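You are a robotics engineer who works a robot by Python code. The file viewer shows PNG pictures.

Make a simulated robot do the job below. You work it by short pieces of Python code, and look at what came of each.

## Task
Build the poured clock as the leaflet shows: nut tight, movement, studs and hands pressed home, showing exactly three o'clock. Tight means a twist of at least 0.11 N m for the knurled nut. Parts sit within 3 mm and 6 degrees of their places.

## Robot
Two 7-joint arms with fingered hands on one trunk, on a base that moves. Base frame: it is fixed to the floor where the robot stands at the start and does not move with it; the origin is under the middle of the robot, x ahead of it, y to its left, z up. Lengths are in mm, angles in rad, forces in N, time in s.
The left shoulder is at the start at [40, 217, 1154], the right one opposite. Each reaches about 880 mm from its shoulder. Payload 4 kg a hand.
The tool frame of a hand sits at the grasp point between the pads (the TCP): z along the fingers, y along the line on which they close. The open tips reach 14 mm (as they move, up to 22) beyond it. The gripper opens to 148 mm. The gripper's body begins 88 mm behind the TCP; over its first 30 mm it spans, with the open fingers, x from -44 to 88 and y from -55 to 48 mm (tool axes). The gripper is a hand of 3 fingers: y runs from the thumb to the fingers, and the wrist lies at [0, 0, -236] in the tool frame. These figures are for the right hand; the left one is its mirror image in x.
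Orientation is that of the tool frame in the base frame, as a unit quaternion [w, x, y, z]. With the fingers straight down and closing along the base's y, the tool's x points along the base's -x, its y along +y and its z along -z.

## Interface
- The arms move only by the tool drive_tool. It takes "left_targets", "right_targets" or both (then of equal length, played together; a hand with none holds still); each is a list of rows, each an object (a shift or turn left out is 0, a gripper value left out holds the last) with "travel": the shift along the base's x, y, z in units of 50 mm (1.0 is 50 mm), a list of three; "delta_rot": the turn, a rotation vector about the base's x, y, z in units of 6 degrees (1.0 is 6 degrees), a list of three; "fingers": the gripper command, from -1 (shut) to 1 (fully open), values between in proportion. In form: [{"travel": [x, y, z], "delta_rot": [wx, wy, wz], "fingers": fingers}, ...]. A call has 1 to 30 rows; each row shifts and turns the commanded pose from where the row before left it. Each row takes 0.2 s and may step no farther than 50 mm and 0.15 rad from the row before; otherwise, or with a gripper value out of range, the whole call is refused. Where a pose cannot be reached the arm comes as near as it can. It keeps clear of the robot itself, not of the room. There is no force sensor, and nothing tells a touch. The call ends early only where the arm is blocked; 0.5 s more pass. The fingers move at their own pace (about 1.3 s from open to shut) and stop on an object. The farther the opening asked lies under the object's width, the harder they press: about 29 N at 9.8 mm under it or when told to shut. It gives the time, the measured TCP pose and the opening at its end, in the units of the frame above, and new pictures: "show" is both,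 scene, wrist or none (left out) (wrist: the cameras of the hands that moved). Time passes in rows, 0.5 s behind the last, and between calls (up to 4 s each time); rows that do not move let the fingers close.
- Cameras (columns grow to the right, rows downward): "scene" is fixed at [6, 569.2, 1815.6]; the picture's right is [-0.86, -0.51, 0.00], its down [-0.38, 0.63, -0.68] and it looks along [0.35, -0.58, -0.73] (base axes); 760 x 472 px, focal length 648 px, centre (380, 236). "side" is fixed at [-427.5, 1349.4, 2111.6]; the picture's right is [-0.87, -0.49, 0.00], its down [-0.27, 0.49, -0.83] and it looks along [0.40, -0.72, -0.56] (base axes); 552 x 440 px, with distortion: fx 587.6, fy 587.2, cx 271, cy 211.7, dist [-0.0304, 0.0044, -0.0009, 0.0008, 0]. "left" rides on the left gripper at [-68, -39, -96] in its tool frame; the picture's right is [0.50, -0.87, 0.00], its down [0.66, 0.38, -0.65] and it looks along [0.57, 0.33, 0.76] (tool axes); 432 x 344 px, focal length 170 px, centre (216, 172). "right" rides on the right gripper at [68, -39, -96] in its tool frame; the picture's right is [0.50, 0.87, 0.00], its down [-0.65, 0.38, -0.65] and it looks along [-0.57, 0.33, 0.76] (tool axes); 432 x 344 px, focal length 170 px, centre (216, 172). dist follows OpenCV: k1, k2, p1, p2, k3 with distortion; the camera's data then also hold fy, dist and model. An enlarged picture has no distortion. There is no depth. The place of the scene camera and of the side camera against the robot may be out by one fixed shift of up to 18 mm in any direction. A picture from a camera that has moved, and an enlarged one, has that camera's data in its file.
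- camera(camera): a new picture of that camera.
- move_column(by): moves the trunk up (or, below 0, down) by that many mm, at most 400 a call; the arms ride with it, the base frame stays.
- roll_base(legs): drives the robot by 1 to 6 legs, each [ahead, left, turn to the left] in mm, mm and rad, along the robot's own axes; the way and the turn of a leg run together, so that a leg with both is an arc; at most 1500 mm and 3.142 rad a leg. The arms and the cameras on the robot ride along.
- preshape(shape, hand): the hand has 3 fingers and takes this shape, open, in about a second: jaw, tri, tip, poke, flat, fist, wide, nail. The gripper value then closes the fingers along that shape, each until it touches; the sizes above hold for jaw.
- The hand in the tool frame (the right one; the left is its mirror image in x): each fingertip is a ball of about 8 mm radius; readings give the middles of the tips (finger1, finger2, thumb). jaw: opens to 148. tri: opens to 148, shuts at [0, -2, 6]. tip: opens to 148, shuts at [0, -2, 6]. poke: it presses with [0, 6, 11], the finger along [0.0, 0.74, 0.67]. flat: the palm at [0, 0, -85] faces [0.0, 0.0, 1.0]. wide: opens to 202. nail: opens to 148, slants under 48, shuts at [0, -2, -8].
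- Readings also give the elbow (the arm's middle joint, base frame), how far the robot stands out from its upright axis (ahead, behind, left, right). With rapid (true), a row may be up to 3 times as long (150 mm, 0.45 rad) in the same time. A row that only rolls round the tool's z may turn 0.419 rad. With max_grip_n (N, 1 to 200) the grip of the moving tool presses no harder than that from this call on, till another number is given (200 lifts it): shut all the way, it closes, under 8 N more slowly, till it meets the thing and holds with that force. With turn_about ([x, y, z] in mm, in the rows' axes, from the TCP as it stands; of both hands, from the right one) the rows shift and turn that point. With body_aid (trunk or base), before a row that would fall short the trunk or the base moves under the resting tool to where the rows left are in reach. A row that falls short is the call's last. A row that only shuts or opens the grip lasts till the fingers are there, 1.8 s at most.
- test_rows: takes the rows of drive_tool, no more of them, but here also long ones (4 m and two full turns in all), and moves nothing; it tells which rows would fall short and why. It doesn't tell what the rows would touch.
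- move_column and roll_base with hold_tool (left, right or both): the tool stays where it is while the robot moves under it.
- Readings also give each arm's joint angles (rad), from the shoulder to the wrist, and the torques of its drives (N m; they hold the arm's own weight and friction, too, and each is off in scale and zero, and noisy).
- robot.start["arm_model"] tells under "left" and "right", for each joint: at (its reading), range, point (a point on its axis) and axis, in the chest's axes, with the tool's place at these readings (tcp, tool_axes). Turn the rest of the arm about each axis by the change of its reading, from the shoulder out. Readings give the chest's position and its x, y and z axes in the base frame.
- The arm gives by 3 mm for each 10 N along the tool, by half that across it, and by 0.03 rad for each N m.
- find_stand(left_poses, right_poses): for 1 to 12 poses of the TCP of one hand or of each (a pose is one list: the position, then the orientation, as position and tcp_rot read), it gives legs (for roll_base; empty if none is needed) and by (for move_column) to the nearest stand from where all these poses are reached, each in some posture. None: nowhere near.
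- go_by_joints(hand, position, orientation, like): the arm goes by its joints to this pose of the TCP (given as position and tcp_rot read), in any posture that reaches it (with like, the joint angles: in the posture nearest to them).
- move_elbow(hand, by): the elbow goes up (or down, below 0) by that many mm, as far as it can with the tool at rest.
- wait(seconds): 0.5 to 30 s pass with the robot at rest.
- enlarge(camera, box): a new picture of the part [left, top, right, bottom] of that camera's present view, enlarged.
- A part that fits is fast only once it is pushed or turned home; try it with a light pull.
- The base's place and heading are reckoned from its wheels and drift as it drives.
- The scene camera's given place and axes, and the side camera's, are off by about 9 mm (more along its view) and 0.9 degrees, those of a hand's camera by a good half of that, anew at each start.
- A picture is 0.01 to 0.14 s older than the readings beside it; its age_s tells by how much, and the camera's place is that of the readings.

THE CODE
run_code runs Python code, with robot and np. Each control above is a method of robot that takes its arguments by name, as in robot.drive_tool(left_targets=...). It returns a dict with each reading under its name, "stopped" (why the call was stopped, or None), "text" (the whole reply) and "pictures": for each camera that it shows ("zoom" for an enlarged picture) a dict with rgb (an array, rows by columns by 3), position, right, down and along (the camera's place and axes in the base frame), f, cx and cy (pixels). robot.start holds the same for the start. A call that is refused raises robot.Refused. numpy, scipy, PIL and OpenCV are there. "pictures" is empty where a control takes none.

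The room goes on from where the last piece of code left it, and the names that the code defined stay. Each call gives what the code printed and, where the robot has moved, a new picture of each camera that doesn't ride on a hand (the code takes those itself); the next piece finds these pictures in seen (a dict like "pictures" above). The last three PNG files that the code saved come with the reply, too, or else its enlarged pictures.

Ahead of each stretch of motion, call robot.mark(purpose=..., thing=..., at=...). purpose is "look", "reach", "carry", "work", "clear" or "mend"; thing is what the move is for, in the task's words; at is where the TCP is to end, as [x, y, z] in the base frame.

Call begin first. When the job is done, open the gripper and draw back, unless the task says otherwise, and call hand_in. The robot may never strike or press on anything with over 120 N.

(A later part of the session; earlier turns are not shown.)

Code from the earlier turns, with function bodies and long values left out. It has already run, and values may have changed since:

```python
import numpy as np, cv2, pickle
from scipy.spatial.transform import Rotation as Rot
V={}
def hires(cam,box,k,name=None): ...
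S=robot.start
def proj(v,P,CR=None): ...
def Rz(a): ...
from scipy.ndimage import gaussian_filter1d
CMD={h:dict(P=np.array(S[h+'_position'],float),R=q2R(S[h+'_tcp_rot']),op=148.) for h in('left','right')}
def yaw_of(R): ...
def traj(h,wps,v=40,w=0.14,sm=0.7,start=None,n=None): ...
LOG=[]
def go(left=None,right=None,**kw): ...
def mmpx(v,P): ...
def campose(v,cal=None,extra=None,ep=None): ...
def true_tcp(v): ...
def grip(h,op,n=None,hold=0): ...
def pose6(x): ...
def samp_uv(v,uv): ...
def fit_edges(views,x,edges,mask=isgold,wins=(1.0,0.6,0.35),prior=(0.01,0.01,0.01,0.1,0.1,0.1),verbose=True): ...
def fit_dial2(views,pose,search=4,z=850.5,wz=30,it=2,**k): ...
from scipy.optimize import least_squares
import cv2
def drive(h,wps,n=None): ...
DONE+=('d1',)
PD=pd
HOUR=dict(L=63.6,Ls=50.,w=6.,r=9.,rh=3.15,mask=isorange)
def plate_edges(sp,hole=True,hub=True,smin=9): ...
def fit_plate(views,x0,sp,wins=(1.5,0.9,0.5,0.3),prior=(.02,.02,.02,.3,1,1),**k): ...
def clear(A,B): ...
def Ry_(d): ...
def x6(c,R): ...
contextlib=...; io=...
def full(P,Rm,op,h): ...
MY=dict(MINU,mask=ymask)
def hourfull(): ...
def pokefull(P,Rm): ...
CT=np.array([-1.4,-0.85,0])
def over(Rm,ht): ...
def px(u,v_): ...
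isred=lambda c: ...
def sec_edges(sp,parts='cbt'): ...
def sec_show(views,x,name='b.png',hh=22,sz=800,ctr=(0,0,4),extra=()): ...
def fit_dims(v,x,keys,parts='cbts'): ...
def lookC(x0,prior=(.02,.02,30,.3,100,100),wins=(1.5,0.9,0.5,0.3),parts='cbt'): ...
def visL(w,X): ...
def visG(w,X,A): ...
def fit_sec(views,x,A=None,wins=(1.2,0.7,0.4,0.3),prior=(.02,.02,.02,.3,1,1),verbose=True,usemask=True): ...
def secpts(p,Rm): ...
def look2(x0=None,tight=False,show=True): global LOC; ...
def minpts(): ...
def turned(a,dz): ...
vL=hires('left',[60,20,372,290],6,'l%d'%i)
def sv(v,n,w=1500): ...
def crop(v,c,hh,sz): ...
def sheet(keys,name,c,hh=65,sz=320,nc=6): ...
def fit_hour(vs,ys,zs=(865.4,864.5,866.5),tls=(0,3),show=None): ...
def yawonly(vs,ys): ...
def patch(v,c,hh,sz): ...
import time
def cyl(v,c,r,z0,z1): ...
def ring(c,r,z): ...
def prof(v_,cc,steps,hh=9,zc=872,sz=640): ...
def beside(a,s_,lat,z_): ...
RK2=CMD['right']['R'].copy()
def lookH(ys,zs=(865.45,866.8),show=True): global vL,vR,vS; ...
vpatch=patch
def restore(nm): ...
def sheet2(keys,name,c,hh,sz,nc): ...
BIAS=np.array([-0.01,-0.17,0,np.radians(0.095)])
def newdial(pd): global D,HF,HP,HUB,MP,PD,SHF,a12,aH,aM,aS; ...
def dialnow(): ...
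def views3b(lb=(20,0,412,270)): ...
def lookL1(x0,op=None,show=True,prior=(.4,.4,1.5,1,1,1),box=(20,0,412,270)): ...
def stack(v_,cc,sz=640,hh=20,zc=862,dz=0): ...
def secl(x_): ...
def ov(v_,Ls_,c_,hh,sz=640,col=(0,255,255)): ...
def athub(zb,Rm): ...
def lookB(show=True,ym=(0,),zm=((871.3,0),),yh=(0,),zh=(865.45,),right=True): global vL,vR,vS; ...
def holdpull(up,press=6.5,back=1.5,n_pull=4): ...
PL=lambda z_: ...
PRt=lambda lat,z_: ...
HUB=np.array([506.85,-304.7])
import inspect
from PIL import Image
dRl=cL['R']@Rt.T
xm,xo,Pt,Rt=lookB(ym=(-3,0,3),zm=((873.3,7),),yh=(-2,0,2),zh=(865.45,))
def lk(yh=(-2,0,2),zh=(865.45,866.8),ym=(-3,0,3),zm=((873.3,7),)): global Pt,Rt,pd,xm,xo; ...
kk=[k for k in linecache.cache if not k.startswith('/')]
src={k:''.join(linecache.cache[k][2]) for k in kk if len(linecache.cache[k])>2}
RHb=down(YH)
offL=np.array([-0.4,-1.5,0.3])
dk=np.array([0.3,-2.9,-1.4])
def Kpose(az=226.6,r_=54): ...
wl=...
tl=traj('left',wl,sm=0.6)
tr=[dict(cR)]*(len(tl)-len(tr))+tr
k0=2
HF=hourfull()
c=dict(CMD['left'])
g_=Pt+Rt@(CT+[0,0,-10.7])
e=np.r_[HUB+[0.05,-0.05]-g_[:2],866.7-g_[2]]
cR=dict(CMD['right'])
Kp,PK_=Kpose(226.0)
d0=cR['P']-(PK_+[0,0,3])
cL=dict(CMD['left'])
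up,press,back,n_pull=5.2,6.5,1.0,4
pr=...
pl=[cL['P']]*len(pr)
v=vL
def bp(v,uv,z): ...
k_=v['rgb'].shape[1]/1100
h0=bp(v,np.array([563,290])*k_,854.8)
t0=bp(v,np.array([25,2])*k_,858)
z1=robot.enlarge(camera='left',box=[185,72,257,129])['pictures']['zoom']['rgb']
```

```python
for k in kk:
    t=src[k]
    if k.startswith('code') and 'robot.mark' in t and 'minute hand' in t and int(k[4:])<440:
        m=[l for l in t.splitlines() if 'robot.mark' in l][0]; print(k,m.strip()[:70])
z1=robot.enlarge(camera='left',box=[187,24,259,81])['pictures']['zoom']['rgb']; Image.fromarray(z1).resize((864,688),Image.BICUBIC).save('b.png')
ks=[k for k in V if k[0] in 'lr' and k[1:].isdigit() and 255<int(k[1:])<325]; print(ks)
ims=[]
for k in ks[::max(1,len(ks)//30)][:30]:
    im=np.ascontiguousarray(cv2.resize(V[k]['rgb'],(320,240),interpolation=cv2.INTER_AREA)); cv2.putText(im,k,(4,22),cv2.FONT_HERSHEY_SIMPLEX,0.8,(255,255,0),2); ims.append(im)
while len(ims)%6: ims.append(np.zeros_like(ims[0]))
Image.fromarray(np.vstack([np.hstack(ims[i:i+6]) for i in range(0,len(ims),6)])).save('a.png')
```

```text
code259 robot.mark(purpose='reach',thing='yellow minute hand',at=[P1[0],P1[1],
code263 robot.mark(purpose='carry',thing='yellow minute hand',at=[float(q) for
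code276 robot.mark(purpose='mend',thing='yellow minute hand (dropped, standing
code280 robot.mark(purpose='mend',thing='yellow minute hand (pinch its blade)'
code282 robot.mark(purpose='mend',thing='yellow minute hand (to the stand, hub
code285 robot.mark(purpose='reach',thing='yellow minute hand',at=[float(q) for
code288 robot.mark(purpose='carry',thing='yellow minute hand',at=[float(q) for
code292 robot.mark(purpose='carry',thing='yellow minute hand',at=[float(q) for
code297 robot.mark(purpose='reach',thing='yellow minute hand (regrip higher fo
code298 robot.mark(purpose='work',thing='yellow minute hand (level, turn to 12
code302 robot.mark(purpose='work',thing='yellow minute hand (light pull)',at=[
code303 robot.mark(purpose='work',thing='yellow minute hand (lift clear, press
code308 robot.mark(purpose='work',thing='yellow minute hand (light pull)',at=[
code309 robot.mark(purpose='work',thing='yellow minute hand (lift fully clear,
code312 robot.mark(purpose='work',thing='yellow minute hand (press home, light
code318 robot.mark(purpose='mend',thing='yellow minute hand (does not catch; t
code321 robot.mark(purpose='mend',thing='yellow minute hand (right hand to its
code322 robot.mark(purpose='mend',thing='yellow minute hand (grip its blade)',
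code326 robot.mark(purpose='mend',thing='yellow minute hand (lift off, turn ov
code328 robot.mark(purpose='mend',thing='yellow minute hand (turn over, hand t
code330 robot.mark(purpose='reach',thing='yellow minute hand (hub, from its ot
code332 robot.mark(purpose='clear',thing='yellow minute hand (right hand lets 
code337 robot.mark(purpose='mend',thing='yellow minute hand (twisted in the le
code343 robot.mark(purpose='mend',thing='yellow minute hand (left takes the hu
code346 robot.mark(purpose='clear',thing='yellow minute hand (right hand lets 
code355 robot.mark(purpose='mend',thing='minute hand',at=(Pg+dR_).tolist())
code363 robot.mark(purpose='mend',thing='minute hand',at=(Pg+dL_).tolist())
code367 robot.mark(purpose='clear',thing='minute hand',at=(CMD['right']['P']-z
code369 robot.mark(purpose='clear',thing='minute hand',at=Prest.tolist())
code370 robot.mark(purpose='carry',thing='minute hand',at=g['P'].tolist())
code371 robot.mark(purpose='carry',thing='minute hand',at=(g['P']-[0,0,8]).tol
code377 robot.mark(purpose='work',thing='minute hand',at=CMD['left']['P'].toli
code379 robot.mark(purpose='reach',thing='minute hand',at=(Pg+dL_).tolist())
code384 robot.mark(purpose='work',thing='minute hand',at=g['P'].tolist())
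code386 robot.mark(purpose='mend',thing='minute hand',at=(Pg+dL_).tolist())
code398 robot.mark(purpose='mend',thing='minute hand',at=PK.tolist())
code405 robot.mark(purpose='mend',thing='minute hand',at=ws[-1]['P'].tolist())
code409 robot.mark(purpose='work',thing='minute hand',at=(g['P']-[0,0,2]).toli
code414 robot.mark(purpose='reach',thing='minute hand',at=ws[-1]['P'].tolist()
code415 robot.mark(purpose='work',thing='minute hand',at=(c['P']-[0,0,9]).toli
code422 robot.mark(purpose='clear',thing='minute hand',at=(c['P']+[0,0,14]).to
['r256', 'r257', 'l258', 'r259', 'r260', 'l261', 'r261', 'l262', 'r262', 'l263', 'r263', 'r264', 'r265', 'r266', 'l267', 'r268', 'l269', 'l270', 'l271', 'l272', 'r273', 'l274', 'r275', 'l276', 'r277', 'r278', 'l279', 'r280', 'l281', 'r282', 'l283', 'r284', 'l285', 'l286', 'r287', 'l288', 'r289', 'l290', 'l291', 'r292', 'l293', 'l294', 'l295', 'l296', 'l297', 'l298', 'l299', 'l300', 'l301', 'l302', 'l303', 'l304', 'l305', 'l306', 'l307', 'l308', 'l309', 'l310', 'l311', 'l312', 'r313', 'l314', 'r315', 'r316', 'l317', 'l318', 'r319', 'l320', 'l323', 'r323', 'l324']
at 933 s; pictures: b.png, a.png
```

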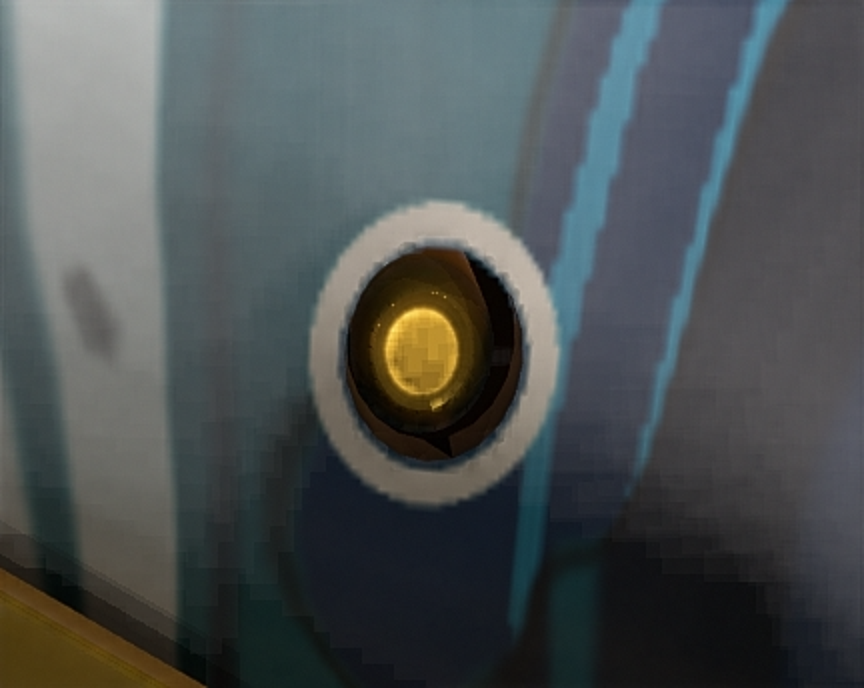

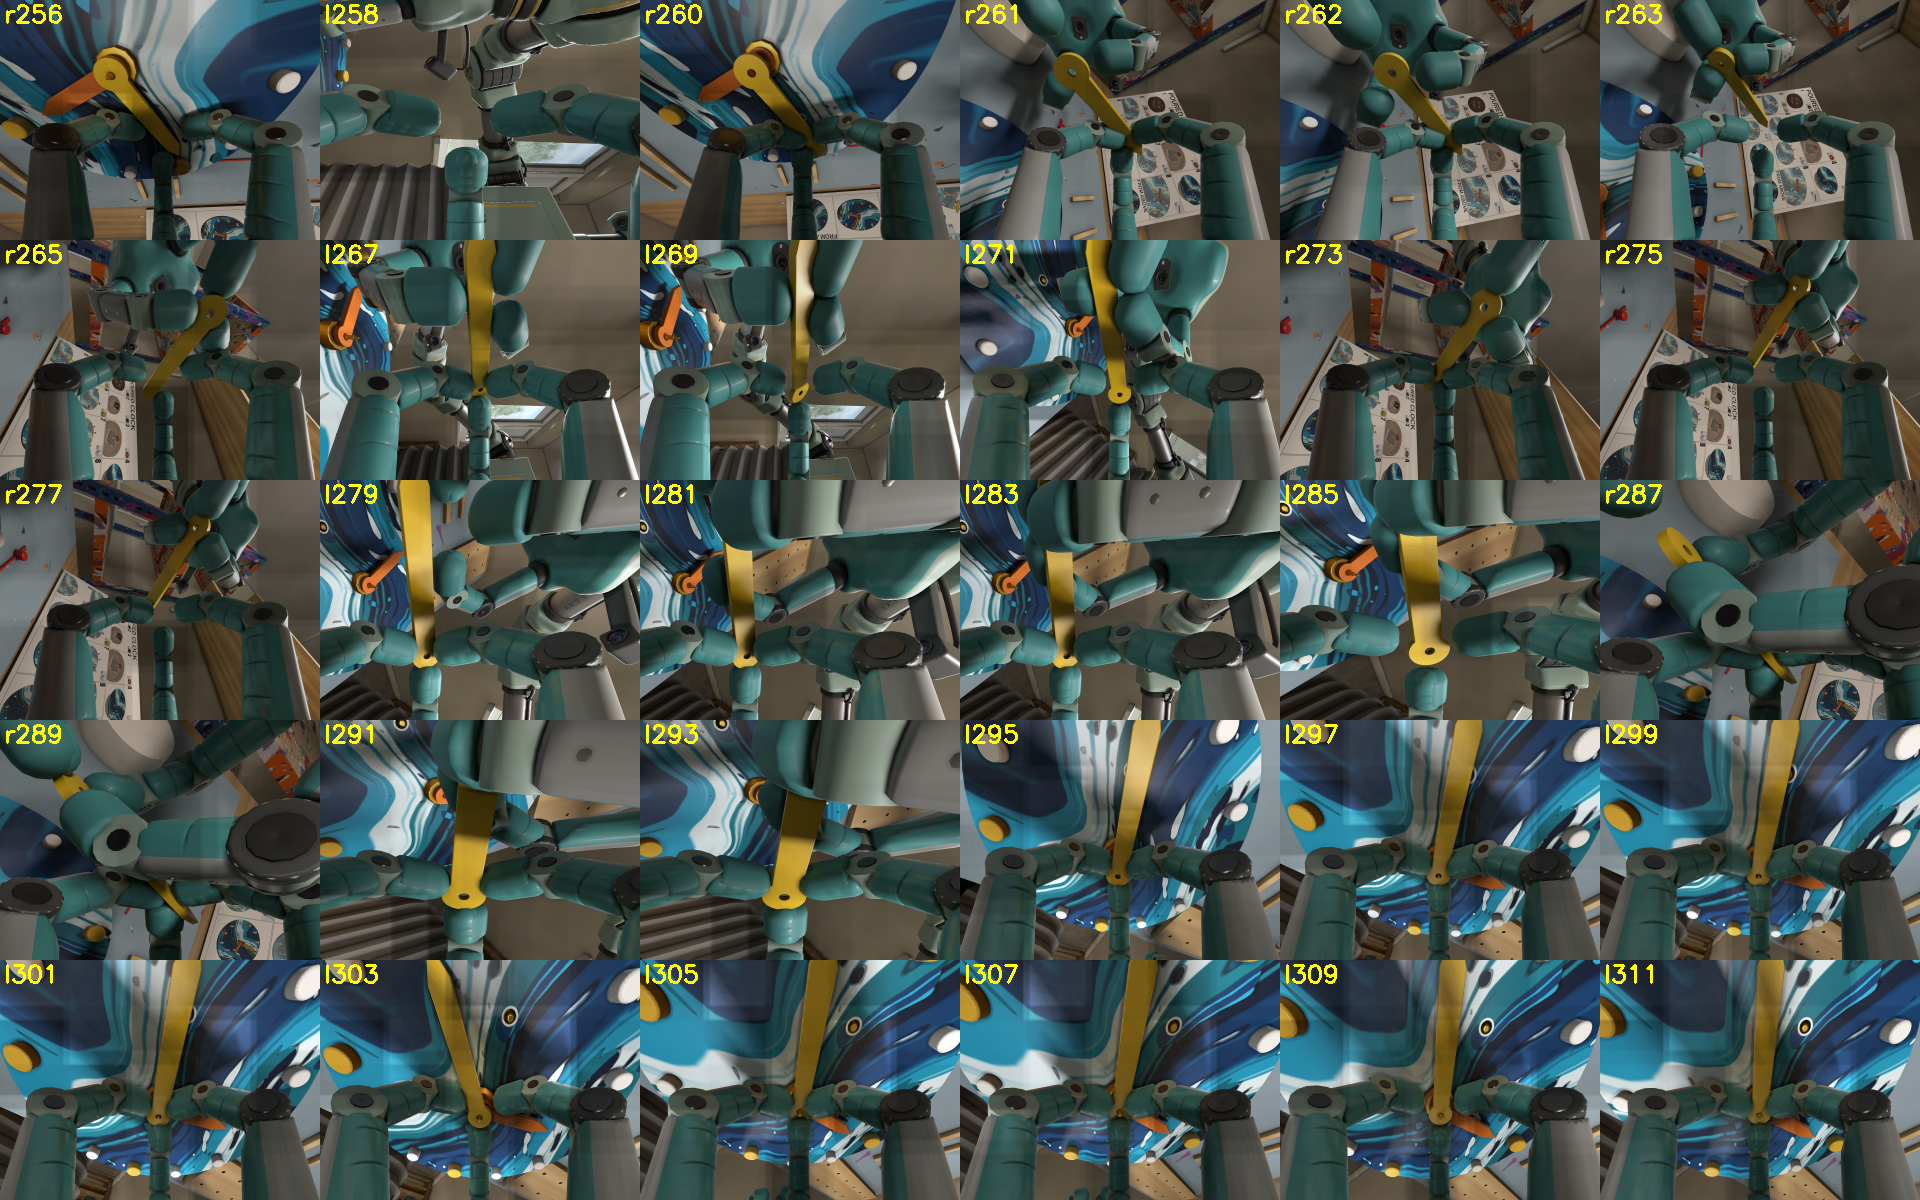

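```python
best=None
for y0 in (75,77.5,80):
  for p0 in (0,-2):
    with contextlib.redirect_stdout(io.StringIO()) as so:
        x_,R_=fit_plate([vL],x6(np.r_[545.4,-296.2,854.8],Rz(np.radians(y0))@Ry_(p0)),MY,wins=(3,2,1.5,0.9,0.5,0.3),prior=(.05,.05,.5,.3,1,1))
    L_=so.getvalue().splitlines()[-1]; print(L_)
xmd=x_.copy()
def rect(v,x,k=20,x0=-11,x1=91,w=11,z=0):
    gx,gy=np.meshgrid(np.arange(x0,x1,1/k),np.arange(w,-w,-1/k)); X=np.stack([gx,gy,np.full_like(gx,z)],-1).reshape(-1,3)@pose6(x).T+x[:3]
    uv=proj(v,X).reshape(gx.shape+(2,)).astype(np.float32); return cv2.remap(v['rgb'],uv[...,0],uv[...,1],cv2.INTER_CUBIC)
def enh(im,s=25,g=14):
    f=im.astype(np.float32)[...,:2].sum(2); m=cv2.GaussianBlur(f,(0,0),s); return np.clip(128+g*128*(cv2.GaussianBlur(f,(0,0),2)-m)/np.maximum(m,20),0,255).astype(np.uint8)
def enhm(im,k=20,x0=-11,w=11,g=25,s=30):
    gx,gy=np.meshgrid(x0+np.arange(im.shape[1])/k,w-np.arange(im.shape[0])/k); rr=np.hypot(gx,gy)
    M=(((np.abs(gy)<np.minimum(5.5,5.5*(88-gx)/12.5))&(gx>0))|(rr<8.4))&(rr>3); M=M.astype(np.float32)
    f=im.astype(np.float32)[...,:2].sum(2); m=cv2.GaussianBlur(f*M,(0,0),s)/np.maximum(cv2.GaussianBlur(M,(0,0),s),1e-3); f2=cv2.GaussianBlur(f*M,(0,0),3)/np.maximum(cv2.GaussianBlur(M,(0,0),3),1e-3)
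    return np.clip(128+g*128*(f2-m)/np.maximum(m,20)*M,0,255).astype(np.uint8)
xk=x6(np.array([509.02,-304.09,873.42]),Rz(np.radians(12.5))@Ry_(6.87))
xk,_=fit_plate([V['l387']],xk,MY,wins=(1.5,0.9,0.5,0.3),prior=(1,1,1,.3,1,1),smin=15)
A1=rect(V['l387'],xk); A2=rect(vL,xmd)
Image.fromarray(np.vstack([A1,np.dstack([enhm(A1)]*3),A2,np.dstack([enhm(A2)]*3)])).save('a.png')
```

```text
pos [ 545.73 -296.32  857.97] yaw 77.7 tilt deg [ 1.88 13.5 ] n [95] med 0.032
pos [ 546.15 -296.1   858.81] yaw 78.3 tilt deg [-0.6  14.78] n [98] med 0.058
pos [ 546.11 -296.12  858.71] yaw 78.3 tilt deg [-0.58 14.38] n [97] med 0.057
pos [ 546.1  -296.13  858.67] yaw 78.3 tilt deg [-0.52 14.46] n [97] med 0.057
pos [ 546.12 -296.11  858.72] yaw 78.3 tilt deg [-0.56 14.58] n [97] med 0.056
pos [ 546.13 -296.1   858.76] yaw 78.3 tilt deg [-0.6  14.54] n [97] med 0.054
pos [ 509.17 -304.    873.51] yaw 12.5 tilt deg [-2.14  7.24] n [127] med 0.024
at 933 s; pictures: none, as the robot has not moved
```

```python
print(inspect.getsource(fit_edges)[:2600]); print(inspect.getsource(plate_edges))
Image.fromarray(np.vstack([A1,np.dstack([enhm(A1)]*3),A2,np.dstack([enhm(A2)]*3)])).resize((1600,1380)).save('a.png'); print(A1.shape)
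```

```text
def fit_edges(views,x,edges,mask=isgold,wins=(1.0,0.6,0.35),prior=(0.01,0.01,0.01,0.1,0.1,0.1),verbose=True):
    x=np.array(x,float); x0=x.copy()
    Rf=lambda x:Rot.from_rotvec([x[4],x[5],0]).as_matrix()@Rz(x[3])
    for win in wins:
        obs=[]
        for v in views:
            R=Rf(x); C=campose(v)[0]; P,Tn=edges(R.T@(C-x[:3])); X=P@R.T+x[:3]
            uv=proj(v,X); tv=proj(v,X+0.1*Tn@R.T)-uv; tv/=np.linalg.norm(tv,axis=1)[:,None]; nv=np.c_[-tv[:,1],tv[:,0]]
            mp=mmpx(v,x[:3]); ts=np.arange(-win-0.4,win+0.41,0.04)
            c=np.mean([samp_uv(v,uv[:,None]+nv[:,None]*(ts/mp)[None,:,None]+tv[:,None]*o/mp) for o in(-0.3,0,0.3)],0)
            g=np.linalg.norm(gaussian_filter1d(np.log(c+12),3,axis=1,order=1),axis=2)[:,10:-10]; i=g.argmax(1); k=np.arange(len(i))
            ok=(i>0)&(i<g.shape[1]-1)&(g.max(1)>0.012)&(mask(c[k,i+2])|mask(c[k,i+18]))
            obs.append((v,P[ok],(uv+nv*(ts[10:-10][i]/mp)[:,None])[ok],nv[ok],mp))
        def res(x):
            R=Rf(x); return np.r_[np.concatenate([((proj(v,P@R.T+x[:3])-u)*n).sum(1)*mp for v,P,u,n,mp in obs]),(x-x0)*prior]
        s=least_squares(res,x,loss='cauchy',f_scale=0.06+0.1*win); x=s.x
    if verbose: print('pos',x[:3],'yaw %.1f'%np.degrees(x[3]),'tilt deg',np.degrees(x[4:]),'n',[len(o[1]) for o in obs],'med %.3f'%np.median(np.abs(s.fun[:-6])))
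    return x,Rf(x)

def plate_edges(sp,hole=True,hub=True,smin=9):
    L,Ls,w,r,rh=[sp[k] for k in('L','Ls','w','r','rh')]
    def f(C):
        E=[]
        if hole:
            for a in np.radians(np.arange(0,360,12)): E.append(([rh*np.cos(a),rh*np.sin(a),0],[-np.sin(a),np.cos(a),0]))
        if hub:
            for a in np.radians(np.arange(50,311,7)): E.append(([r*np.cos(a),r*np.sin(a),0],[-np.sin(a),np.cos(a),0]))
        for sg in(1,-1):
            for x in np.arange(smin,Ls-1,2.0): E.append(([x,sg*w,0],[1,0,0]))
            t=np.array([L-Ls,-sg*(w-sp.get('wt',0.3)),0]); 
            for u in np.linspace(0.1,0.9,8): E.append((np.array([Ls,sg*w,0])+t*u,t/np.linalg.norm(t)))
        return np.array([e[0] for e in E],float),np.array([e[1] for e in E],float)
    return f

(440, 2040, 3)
at 933 s; pictures: a.png
```

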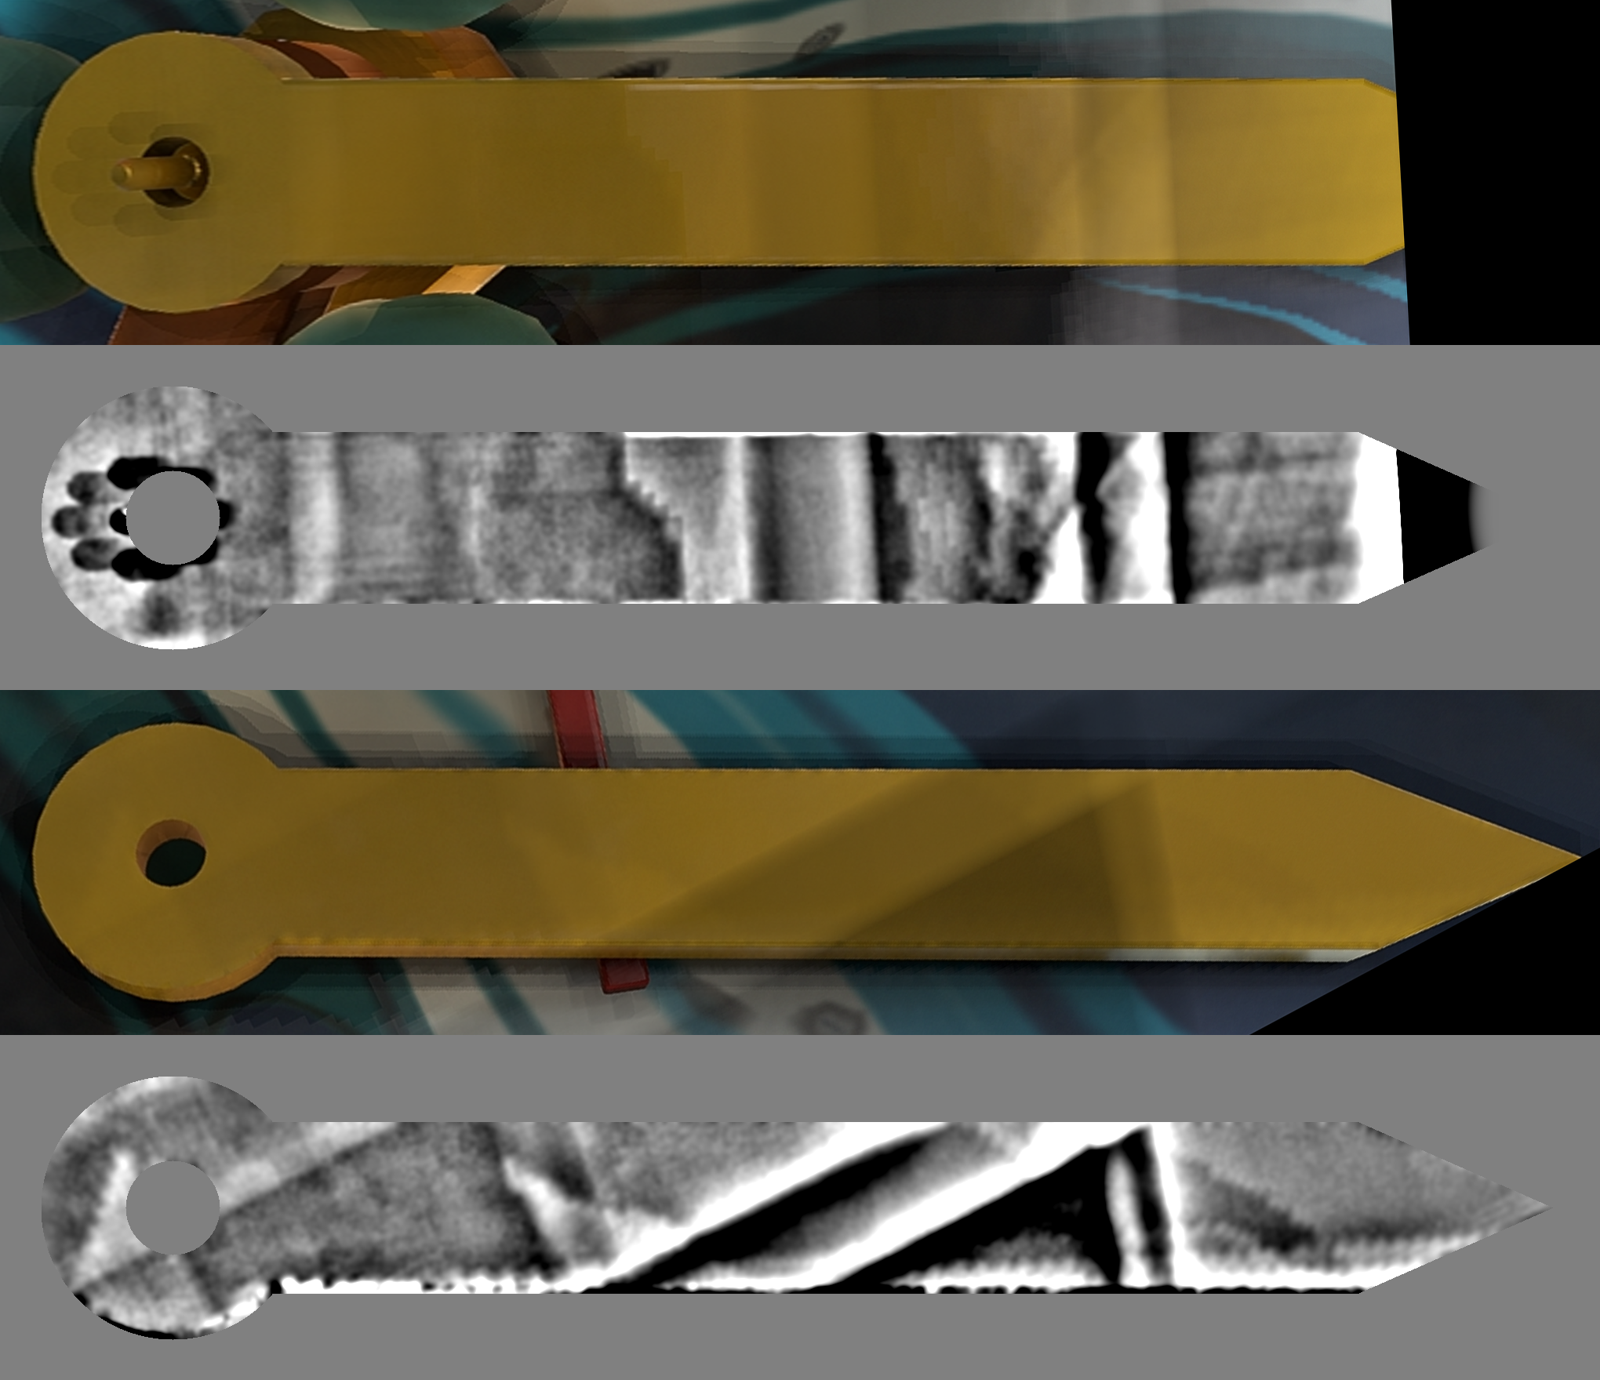

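```python
ks=[k for k in V if k[0] in 'r' and k[1:].isdigit() and 305<int(k[1:])<380]; print(ks)
ks2=[k for k in V if k[0] in 'l' and k[1:].isdigit() and 308<int(k[1:])<325]; print(ks2)
def sheet3(ks,name,nc,w=480,h=360):
    ims=[]
    for k in ks:
        im=np.ascontiguousarray(cv2.resize(V[k]['rgb'],(w,h),interpolation=cv2.INTER_AREA)); im=((im/255.)**0.7*255).astype(np.uint8); cv2.putText(im,k,(4,22),cv2.FONT_HERSHEY_SIMPLEX,0.8,(255,255,0),2); ims.append(im)
    while len(ims)%nc: ims.append(np.zeros_like(ims[0]))
    Image.fromarray(np.vstack([np.hstack(ims[i:i+nc]) for i in range(0,len(ims),nc)])).save(name)
sheet3(ks[:6]+ks[-6:],'a.png',4); sheet3(ks2[:12],'b.png',4)
for k in ks2:
    P_,R_=true_tcp(V[k]); print(k,(P_+R_@(CT+[0,0,-10.7])).round(1),'%.0f'%yaw_of(R_))
```

```text
['r313', 'r315', 'r316', 'r319', 'r323', 'r341', 'r342', 'r343', 'r344', 'r345', 'r346', 'r347', 'r348', 'r349', 'r350', 'r351', 'r352', 'r353', 'r354', 'r355', 'r356', 'r357', 'r360', 'r361', 'r362', 'r363', 'r365', 'r366', 'r367', 'r368', 'r370', 'r372', 'r374', 'r376', 'r377', 'r379']
['l309', 'l310', 'l311', 'l312', 'l314', 'l317', 'l318', 'l320', 'l323', 'l324']
l309 [ 496.3 -320.3  870.3] 77
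l310 [ 496.7 -321.2  869.9] 77
l311 [ 496.8 -321.2  870.2] 77
l312 [ 496.6 -321.2  872.2] 77
l314 [ 497.2 -321.4  869.2] 77
l317 [ 497.3 -322.2  872.4] 77
l318 [ 496.8 -322.9  872.6] 77
l320 [ 495.5 -324.6  872.1] 76
l323 [ 497.3 -322.2  871.8] 76
l324 [ 499.  -316.2  874.6] 37
at 933 s; pictures: a.png, b.png
```

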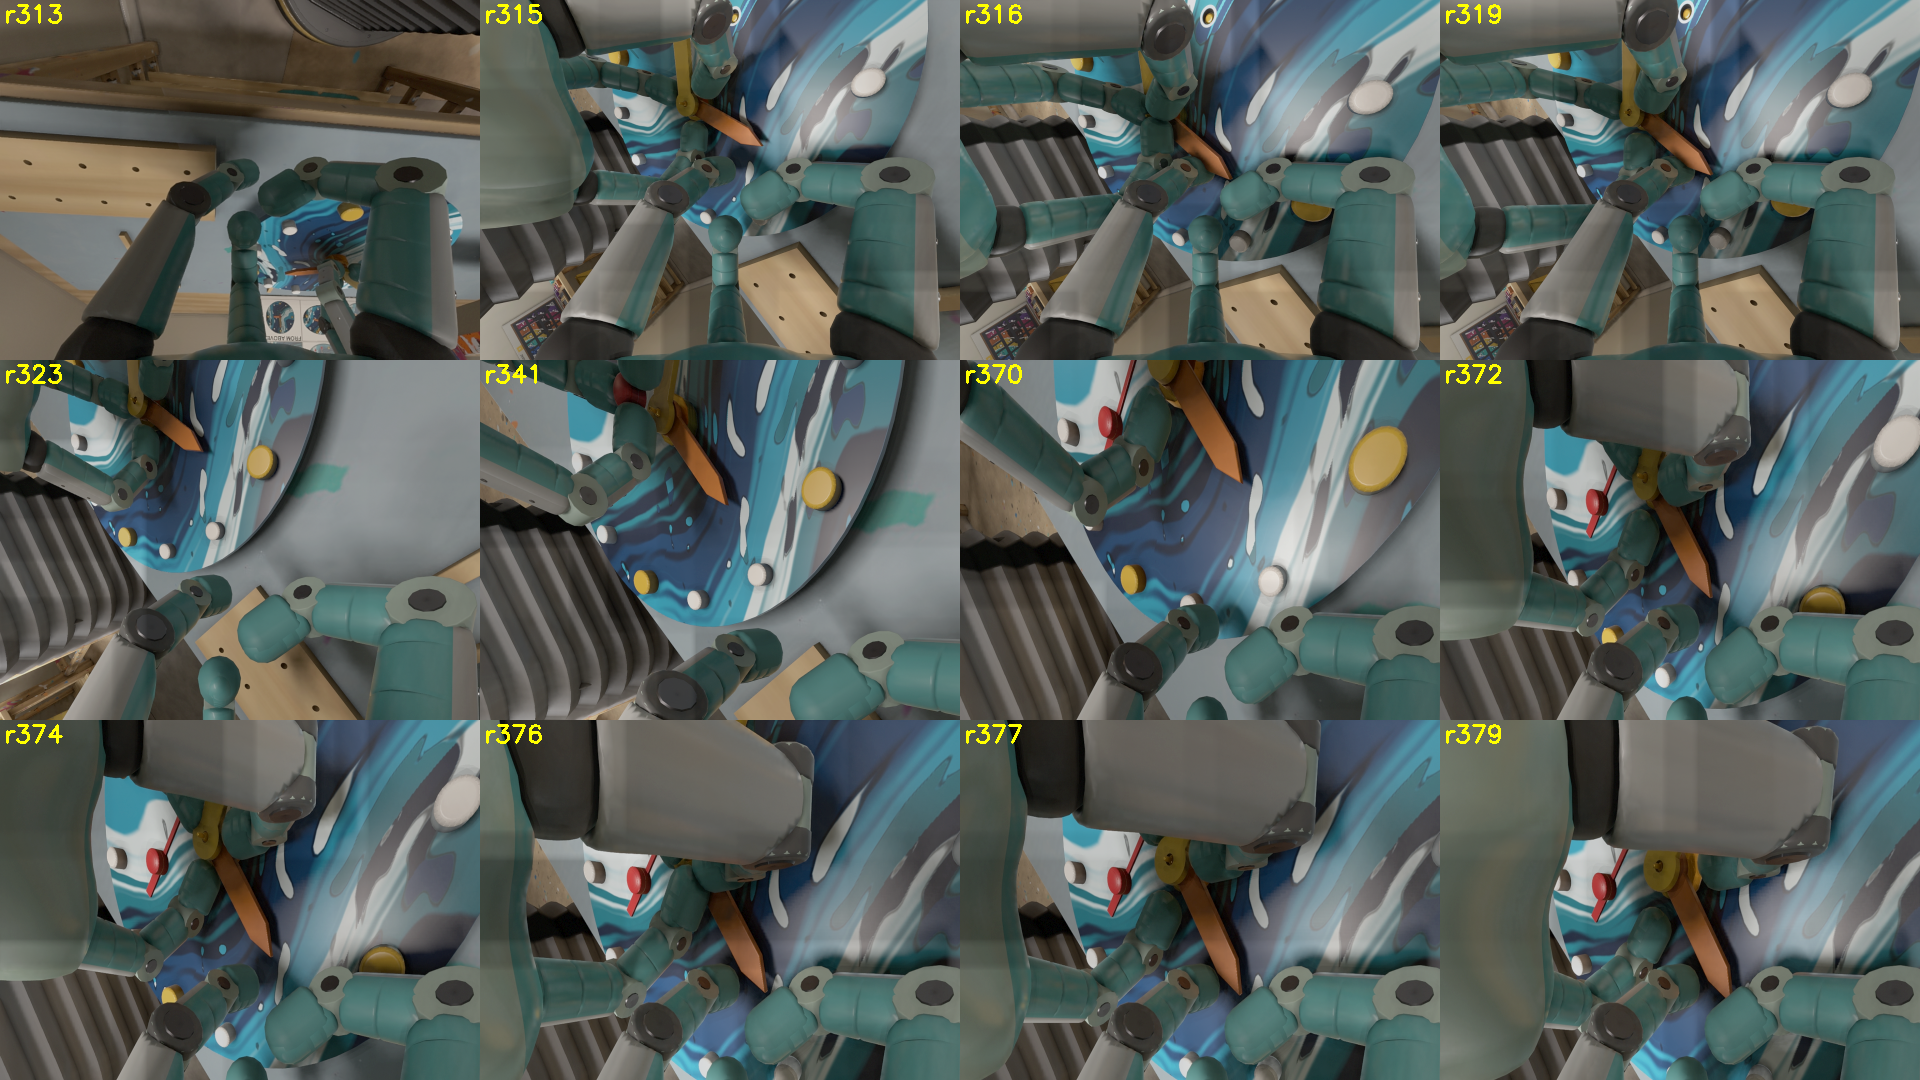

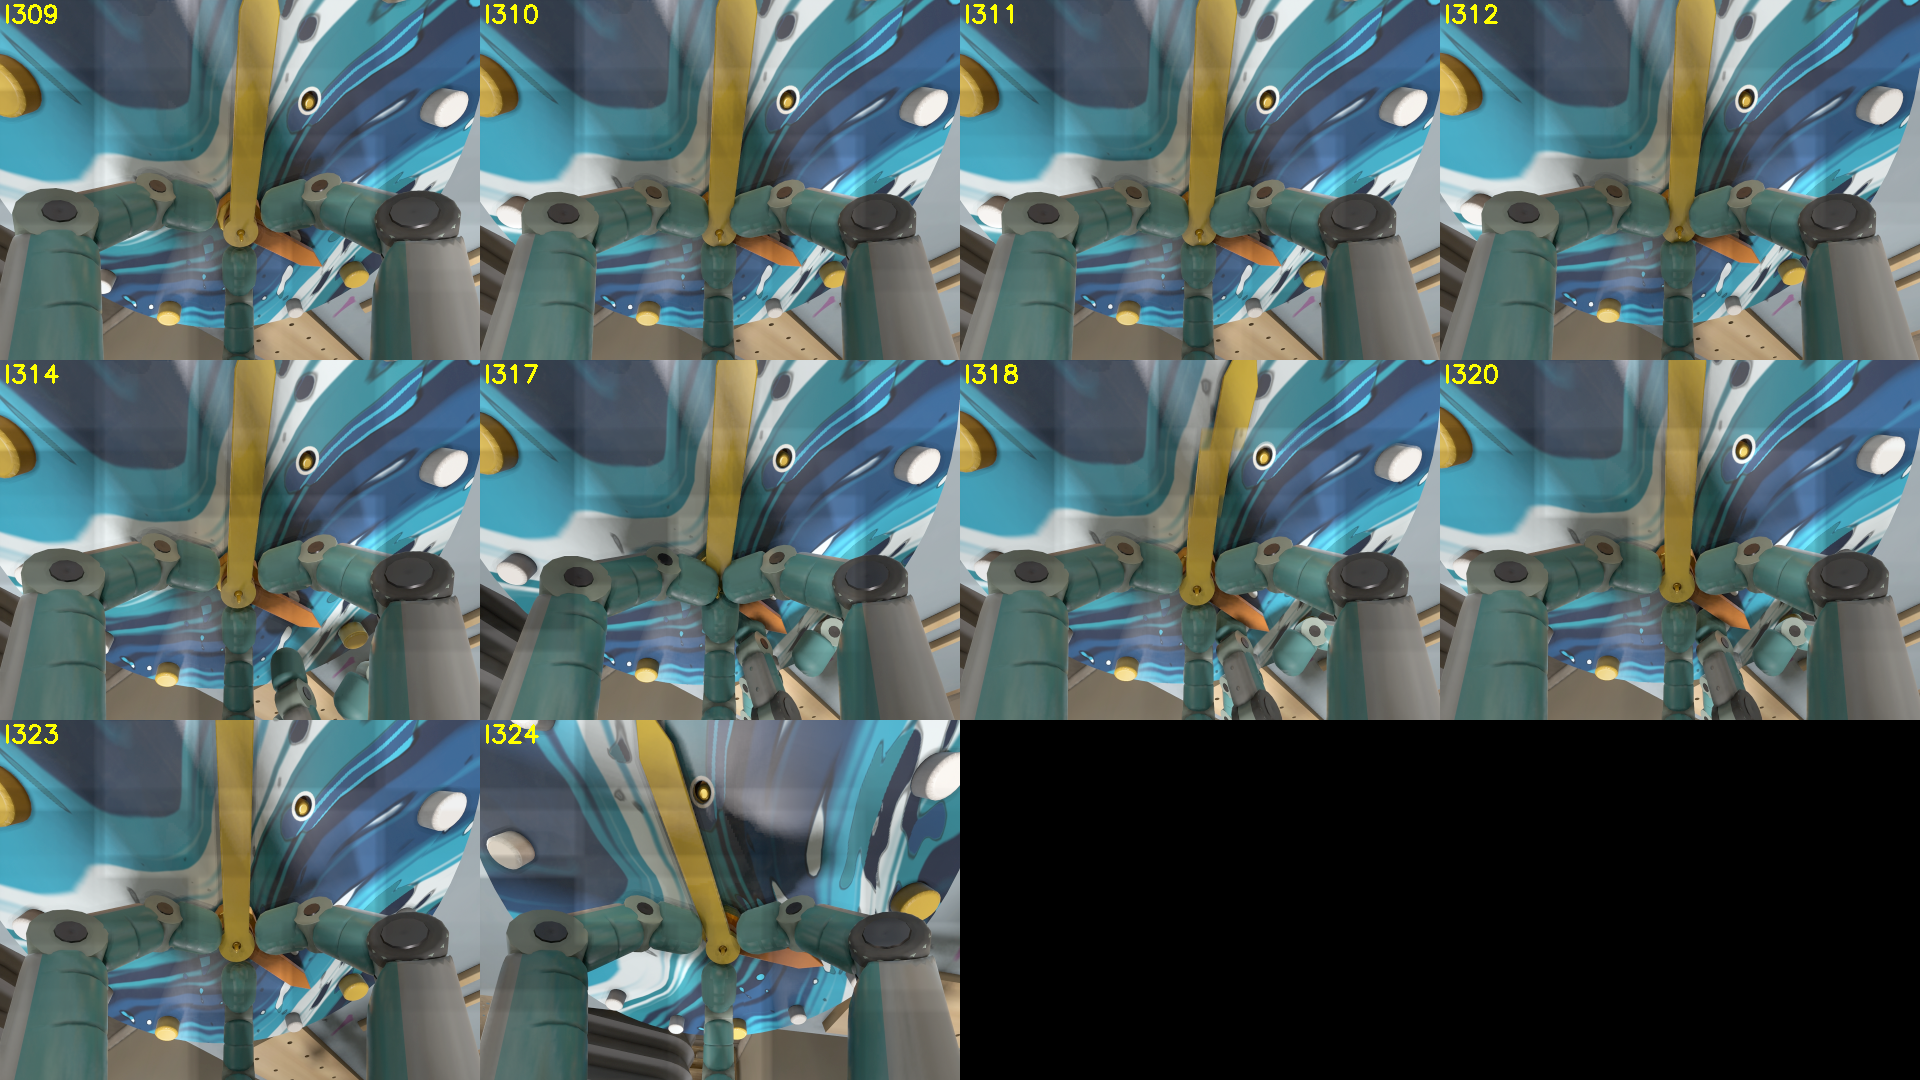

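```python
def sil_edges(sp,smin=14,hub=False,hole=False,th=4.0):
    L,Ls,w,r,rh=[sp[k] for k in('L','Ls','w','r','rh')]
    def f(C):
        E=[]
        def add(P,t,n):
            P=np.array(P,float); vis=np.dot(n,C-P)>0
            E.append((P-[0,0,th] if vis else P,t))
        if hole:
            for a in np.radians(np.arange(0,360,12)): E.append((np.array([rh*np.cos(a),rh*np.sin(a),0]),[-np.sin(a),np.cos(a),0]))
        if hub:
            for a in np.radians(np.arange(50,311,7)): add([r*np.cos(a),r*np.sin(a),0],[-np.sin(a),np.cos(a),0],[np.cos(a),np.sin(a),0])
        for sg in(1,-1):
            for x in np.arange(smin,Ls-1,1.5): add([x,sg*w,0],[1,0,0],[0,sg,0])
            t=np.array([L-Ls,-sg*(w-0.3),0]); tn=t/np.linalg.norm(t)
            for u in np.linspace(0.1,0.9,8): add(np.array([Ls,sg*w,0])+t*u,tn,[-sg*tn[1],sg*tn[0],0])
        return np.array([e[0] for e in E],float),np.array([e[1] for e in E],float)
    return f
def fit_blade(views,x0,sp,wins=(1.2,0.8,0.5,0.3),prior=(1,1,.02,.3,3,300),**k):
    """x=[x,y,z,yaw,pitch(droop),roll] in the blade's own axes"""
    x=np.array(x0,float); x0=x.copy(); edges=sil_edges(sp,**k); mask=sp['mask']
    Rf=lambda x:Rot.from_euler('ZYX',x[3:6]).as_matrix()
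    for win in wins:
        obs=[]
        for v in views:
            R=Rf(x); C=campose(v)[0]; P,Tn=edges(R.T@(C-x[:3])); X=P@R.T+x[:3]
            uv=proj(v,X); tv=proj(v,X+0.1*Tn@R.T)-uv; tv/=np.linalg.norm(tv,axis=1)[:,None]; nv=np.c_[-tv[:,1],tv[:,0]]
            mp=mmpx(v,x[:3]); ts=np.arange(-win-0.4,win+0.41,0.04)
            c=np.mean([samp_uv(v,uv[:,None]+nv[:,None]*(ts/mp)[None,:,None]+tv[:,None]*o/mp) for o in(-0.3,0,0.3)],0)
            lc=np.log(c+8); ch=lc[...,0]-lc[...,2]
            g=np.abs(gaussian_filter1d(ch,3,axis=1,order=1))[:,10:-10]; i=g.argmax(1); kk_=np.arange(len(i))
            ok=(i>0)&(i<g.shape[1]-1)&(g.max(1)>0.02)&(np.maximum(ch[kk_,i+2],ch[kk_,i+18])>0.45)
            obs.append((v,P[ok],(uv+nv*(ts[10:-10][i]/mp)[:,None])[ok],nv[ok],mp))
        def res(x):
            R=Rf(x); return np.r_[np.concatenate([((proj(v,P@R.T+x[:3])-u)*n).sum(1)*mp if len(P) else np.zeros(0) for v,P,u,n,mp in obs]),(x-x0)*prior]
        s=least_squares(res,x,loss='cauchy',f_scale=0.06+0.1*win); x=s.x
    r_=np.abs(s.fun[:-6]); return x,[len(o[1]) for o in obs],(np.median(r_) if len(r_) else 9),int((r_<0.15).sum())
def hub_of(sv_,guess):
    pd=guess.copy()
    for _ in range(2): pd,res,n=fit_dial2([sv_],pd,z=850.47,skip=DONE)
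    return pd[:2]-BIAS[:2]+[0.22,-0.39],pd[3]-BIAS[3],n[0]
t0=time.time()
def hour_at(i,hub,a12_,angs,zs=(865.45,866.8)):
    vs=[V[k] for k in ('l%d'%i,'sc%d'%i,'r%d'%i) if k in V]; best=None
    for a_ in angs:
        for z_ in zs:
            x,n,m,g=fit_blade(vs,np.r_[hub,z_,a12_-np.radians(a_),0,0],HOUR)
            if best is None or g>best[3]: best=(x,n,m,g)
    x=best[0]; print(i,len(vs),'xy',(x[:2]-hub).round(2),'z %.2f z40 %.2f from12 %.1f droop %.2f'%(x[2],x[2]-40*x[4],np.degrees(a12_-x[3]),np.degrees(x[4])),best[1],'%.3f'%best[2],best[3]); return x
for i,hub,a_ in ((381,[506.85,-304.7],10.5),(383,[506.85,-304.7],10.5),(385,[508.81,-303.93],11.99),(387,[508.81,-303.93],11.99),(389,[508.81,-303.93],11.99)):
    hour_at(i,np.array(hub),np.radians(a_),(114,116))
print(time.time()-t0); print([k for k in V if k.startswith('sc') and k[2:].isdigit() and 295<int(k[2:])<380])
```

```text
381 3 xy [0.09 0.16] z 865.57 z40 865.37 from12 115.0 droop 0.28 [64, 38, 34] 0.059 107
383 3 xy [-0.04 -0.18] z 865.84 z40 865.89 from12 115.1 droop -0.06 [64, 43, 32] 0.079 116
385 3 xy [0.11 0.57] z 865.17 z40 865.90 from12 115.3 droop -1.05 [59, 29, 34] 0.072 94
387 3 xy [-0.16 -0.21] z 864.89 z40 865.20 from12 115.3 droop -0.44 [50, 35, 64] 0.060 133
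389 3 xy [-0.04 -0.11] z 864.97 z40 865.42 from12 115.4 droop -0.63 [38, 17, 60] 0.058 114
11.86903190612793
['sc296', 'sc297', 'sc298', 'sc299', 'sc300', 'sc301', 'sc302', 'sc303', 'sc304', 'sc305', 'sc306', 'sc307', 'sc308', 'sc309', 'sc310', 'sc311', 'sc312', 'sc314', 'sc317', 'sc318', 'sc320', 'sc323', 'sc324', 'sc325', 'sc326', 'sc327', 'sc328', 'sc329', 'sc330', 'sc331', 'sc332', 'sc333', 'sc336', 'sc337', 'sc341', 'sc342', 'sc343', 'sc344', 'sc345', 'sc346', 'sc347', 'sc348', 'sc349', 'sc350', 'sc351', 'sc352', 'sc353', 'sc354', 'sc355', 'sc356', 'sc357', 'sc360', 'sc361', 'sc362', 'sc363', 'sc365', 'sc367', 'sc368', 'sc370', 'sc372', 'sc374', 'sc376', 'sc377', 'sc379']
at 933 s; pictures: none, as the robot has not moved
```

```python
t0=time.time()
def trace(ids,guess,angs):
    pd=guess.copy()
    for i in ids:
        try:
            for _ in range(2): pd2,res,n=fit_dial2([V['sc%d'%i]],pd,z=850.47,skip=DONE); 
            if n[0]>=5: pd=pd2
            hub=pd[:2]-BIAS[:2]+[0.22,-0.39]; a_=pd[3]-BIAS[3]
            print('   hub',hub.round(1),'%.1f'%np.degrees(a_),n,end=' '); x=hour_at(i,hub,a_,angs(i),zs=(866.1,))
        except Exception as e: print(i,'ERR',e)
g=PD.copy(); g[:2]=np.array([497.5,-320.6])+BIAS[:2]; g[3]=np.radians(15.4)
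trace([303,307,309,311,312,314,317,318,320,323],g,lambda i:(88,90,92) if i<317 else (88,91,94,97,100,103))
print(time.time()-t0)
```

```text
hub [ 497.3 -320.7] 14.2 [9] 303 2 xy [-1.03 -0.01] z 864.62 z40 865.06 from12 89.5 droop -0.63 [35, 46] 0.028 77
   hub [ 497.2 -320.6] 14.0 [11] 307 2 xy [-0.02 -0.02] z 866.19 z40 865.63 from12 90.2 droop 0.80 [37, 27] 0.059 56
   hub [ 497.3 -320.6] 13.8 [7] 309 2 xy [-1.02 -0.23] z 864.62 z40 865.17 from12 88.9 droop -0.79 [47, 25] 0.046 65
   hub [ 497.2 -320.6] 13.8 [7] 311 2 xy [0.95 0.  ] z 867.48 z40 865.96 from12 90.8 droop 2.17 [42, 19] 0.025 52
   hub [ 497.3 -320.7] 14.1 [6] 312 2 xy [-1.07 -0.09] z 864.42 z40 865.05 from12 89.2 droop -0.91 [45, 19] 0.050 59
   hub [ 497.3 -320.6] 13.8 [7] 314 2 xy [-1.07 -0.08] z 864.62 z40 865.32 from12 89.0 droop -1.01 [47, 20] 0.067 59
   hub [ 497.2 -320.7] 14.1 [6] 317 2 xy [-1.83 -0.05] z 865.21 z40 866.28 from12 97.1 droop -1.54 [26, 11] 0.045 31
   hub [ 498.4 -318.8] 14.2 [7] 318 2 xy [-0.49 -2.43] z 867.44 z40 867.23 from12 98.1 droop 0.29 [40, 20] 0.034 54
   hub [ 499.2 -317.8] 14.7 [7] 320 2 xy [-0.72 -1.08] z 868.51 z40 868.75 from12 98.9 droop -0.34 [42, 22] 0.073 44
   hub [ 499.6 -317.7] 14.8 [7] 323 3 xy [ 0.01 -1.16] z 866.40 z40 866.21 from12 98.4 droop 0.26 [48, 22, 33] 0.040 78
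41.59606337547302
at 933 s; pictures: none, as the robot has not moved
```

```python
def sheet4(items,name,hh,sz,nc):
    ims=[]
    for k,c in items:
        im=np.ascontiguousarray(patch(V[k],np.array(c,float),hh,sz)); cv2.putText(im,k,(4,22),cv2.FONT_HERSHEY_SIMPLEX,0.8,(255,255,0),2); ims.append(im)
    while len(ims)%nc: ims.append(np.zeros_like(ims[0]))
    Image.fromarray(np.vstack([np.hstack(ims[i:i+nc]) for i in range(0,len(ims),nc)])).save(name)
c1=[498,-322,866]; c2=[505.5,-307,866]
sheet4([(k,c1) for k in ('r315','r316','r319','r323','sc314','sc317','sc318','sc323','l314','l317','l320','l323')],'a.png',30,480,4)
sheet4([(k,c2) for k in ('r372','r374','r376','r377','sc372','sc374','sc376','sc377','l372','l374','l376','l377')],'b.png',30,480,4)
for r_ in LOG:
    if 'left_fingertips' in r_ and 770<r_['t']<830 and r_['left_opening']<15: print(r_['t'],r_['left_opening'],r_['left_fingertips'],r_['left_position'])
for i,h_ in ((372,[505.03,-306.48]),(374,[505.03,-306.48]),(376,[506.85,-304.7]),(377,[506.85,-304.7]),(379,[506.85,-304.7])):
    hour_at(i,np.array(h_),np.radians(10.5),(113,116),zs=(866.1,))
```

```text
Traceback (most recent call last):
  File "code522", line 8, in <module>
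    sheet4([(k,c1) for k in ('r315','r316','r319','r323','sc314','sc317','sc318','sc323','l314','l317','l320','l323')],'a.png',30,480,4)
    ~~~~~~^^^^^^^^^^^^^^^^^^^^^^^^^^^^^^^^^^^^^^^^^^^^^^^^^^^^^^^^^^^^^^^^^^^^^^^^^^^^^^^^^^^^^^^^^^^^^^^^^^^^^^^^^^^^^^^^^^^^^^^^^^^^^^
  File "code522", line 6, in sheet4
    Image.fromarray(np.vstack([np.hstack(ims[i:i+nc]) for i in range(0,len(ims),nc)])).save(name)
    ~~~~~~~~~~~~~~~^^^^^^^^^^^^^^^^^^^^^^^^^^^^^^^^^^^^^^^^^^^^^^^^^^^^^^^^^^^^^^^^^^^
TypeError: Cannot handle this data type: (1, 1, 3), <f4
at 933 s; pictures: none, as the robot has not moved
```

```python
def sheet4(items,name,hh,sz,nc):
    ims=[]
    for k,c in items:
        im=np.ascontiguousarray(vpatch(V[k],np.array(c,float),hh,sz)); cv2.putText(im,k,(4,22),cv2.FONT_HERSHEY_SIMPLEX,0.8,(255,255,0),2); ims.append(im)
    while len(ims)%nc: ims.append(np.zeros_like(ims[0]))
    Image.fromarray(np.vstack([np.hstack(ims[i:i+nc]) for i in range(0,len(ims),nc)])).save(name)
sheet4([(k,c1) for k in ('r315','r316','r319','r323','sc314','sc317','sc318','sc323','l314','l317','l320','l323')],'a.png',30,480,4)
sheet4([(k,c2) for k in ('r372','r374','r376','r377','sc372','sc374','sc376','sc377','l372','l374','l376','l377')],'b.png',30,480,4)
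for r_ in LOG:
    if 'left_fingertips' in r_ and 740<r_['t']<830 and r_['left_opening']<15: print(r_['t'],r_['left_opening'],r_['left_fingertips'],r_['left_position'])
for i,h_ in ((372,[505.03,-306.48]),(374,[505.03,-306.48]),(376,[506.85,-304.7]),(377,[506.85,-304.7]),(379,[506.85,-304.7])):
    hour_at(i,np.array(h_),np.radians(10.5),(113,116),zs=(866.1,))
```

```text
829.9 10.8 [[-11.9, 6.6, -7.7], [11.2, 6.5, -8.6], [-0.2, -12.9, -8.0]] [501.4, -323.5, 884.6]
372 3 xy [-0.14 -0.03] z 865.16 z40 865.28 from12 113.3 droop -0.17 [38, 33, 59] 0.067 119
374 3 xy [-0.13  0.02] z 864.97 z40 865.24 from12 113.0 droop -0.39 [44, 38, 59] 0.063 130
376 3 xy [-1.79 -0.02] z 865.37 z40 866.73 from12 111.3 droop -1.94 [31, 20, 59] 0.065 91
377 3 xy [-1.33  0.26] z 864.86 z40 865.37 from12 115.3 droop -0.73 [47, 33, 63] 0.064 127
379 3 xy [ 0.07 -0.58] z 865.44 z40 865.39 from12 115.3 droop 0.07 [58, 31, 60] 0.073 105
at 933 s; pictures: a.png, b.png
```

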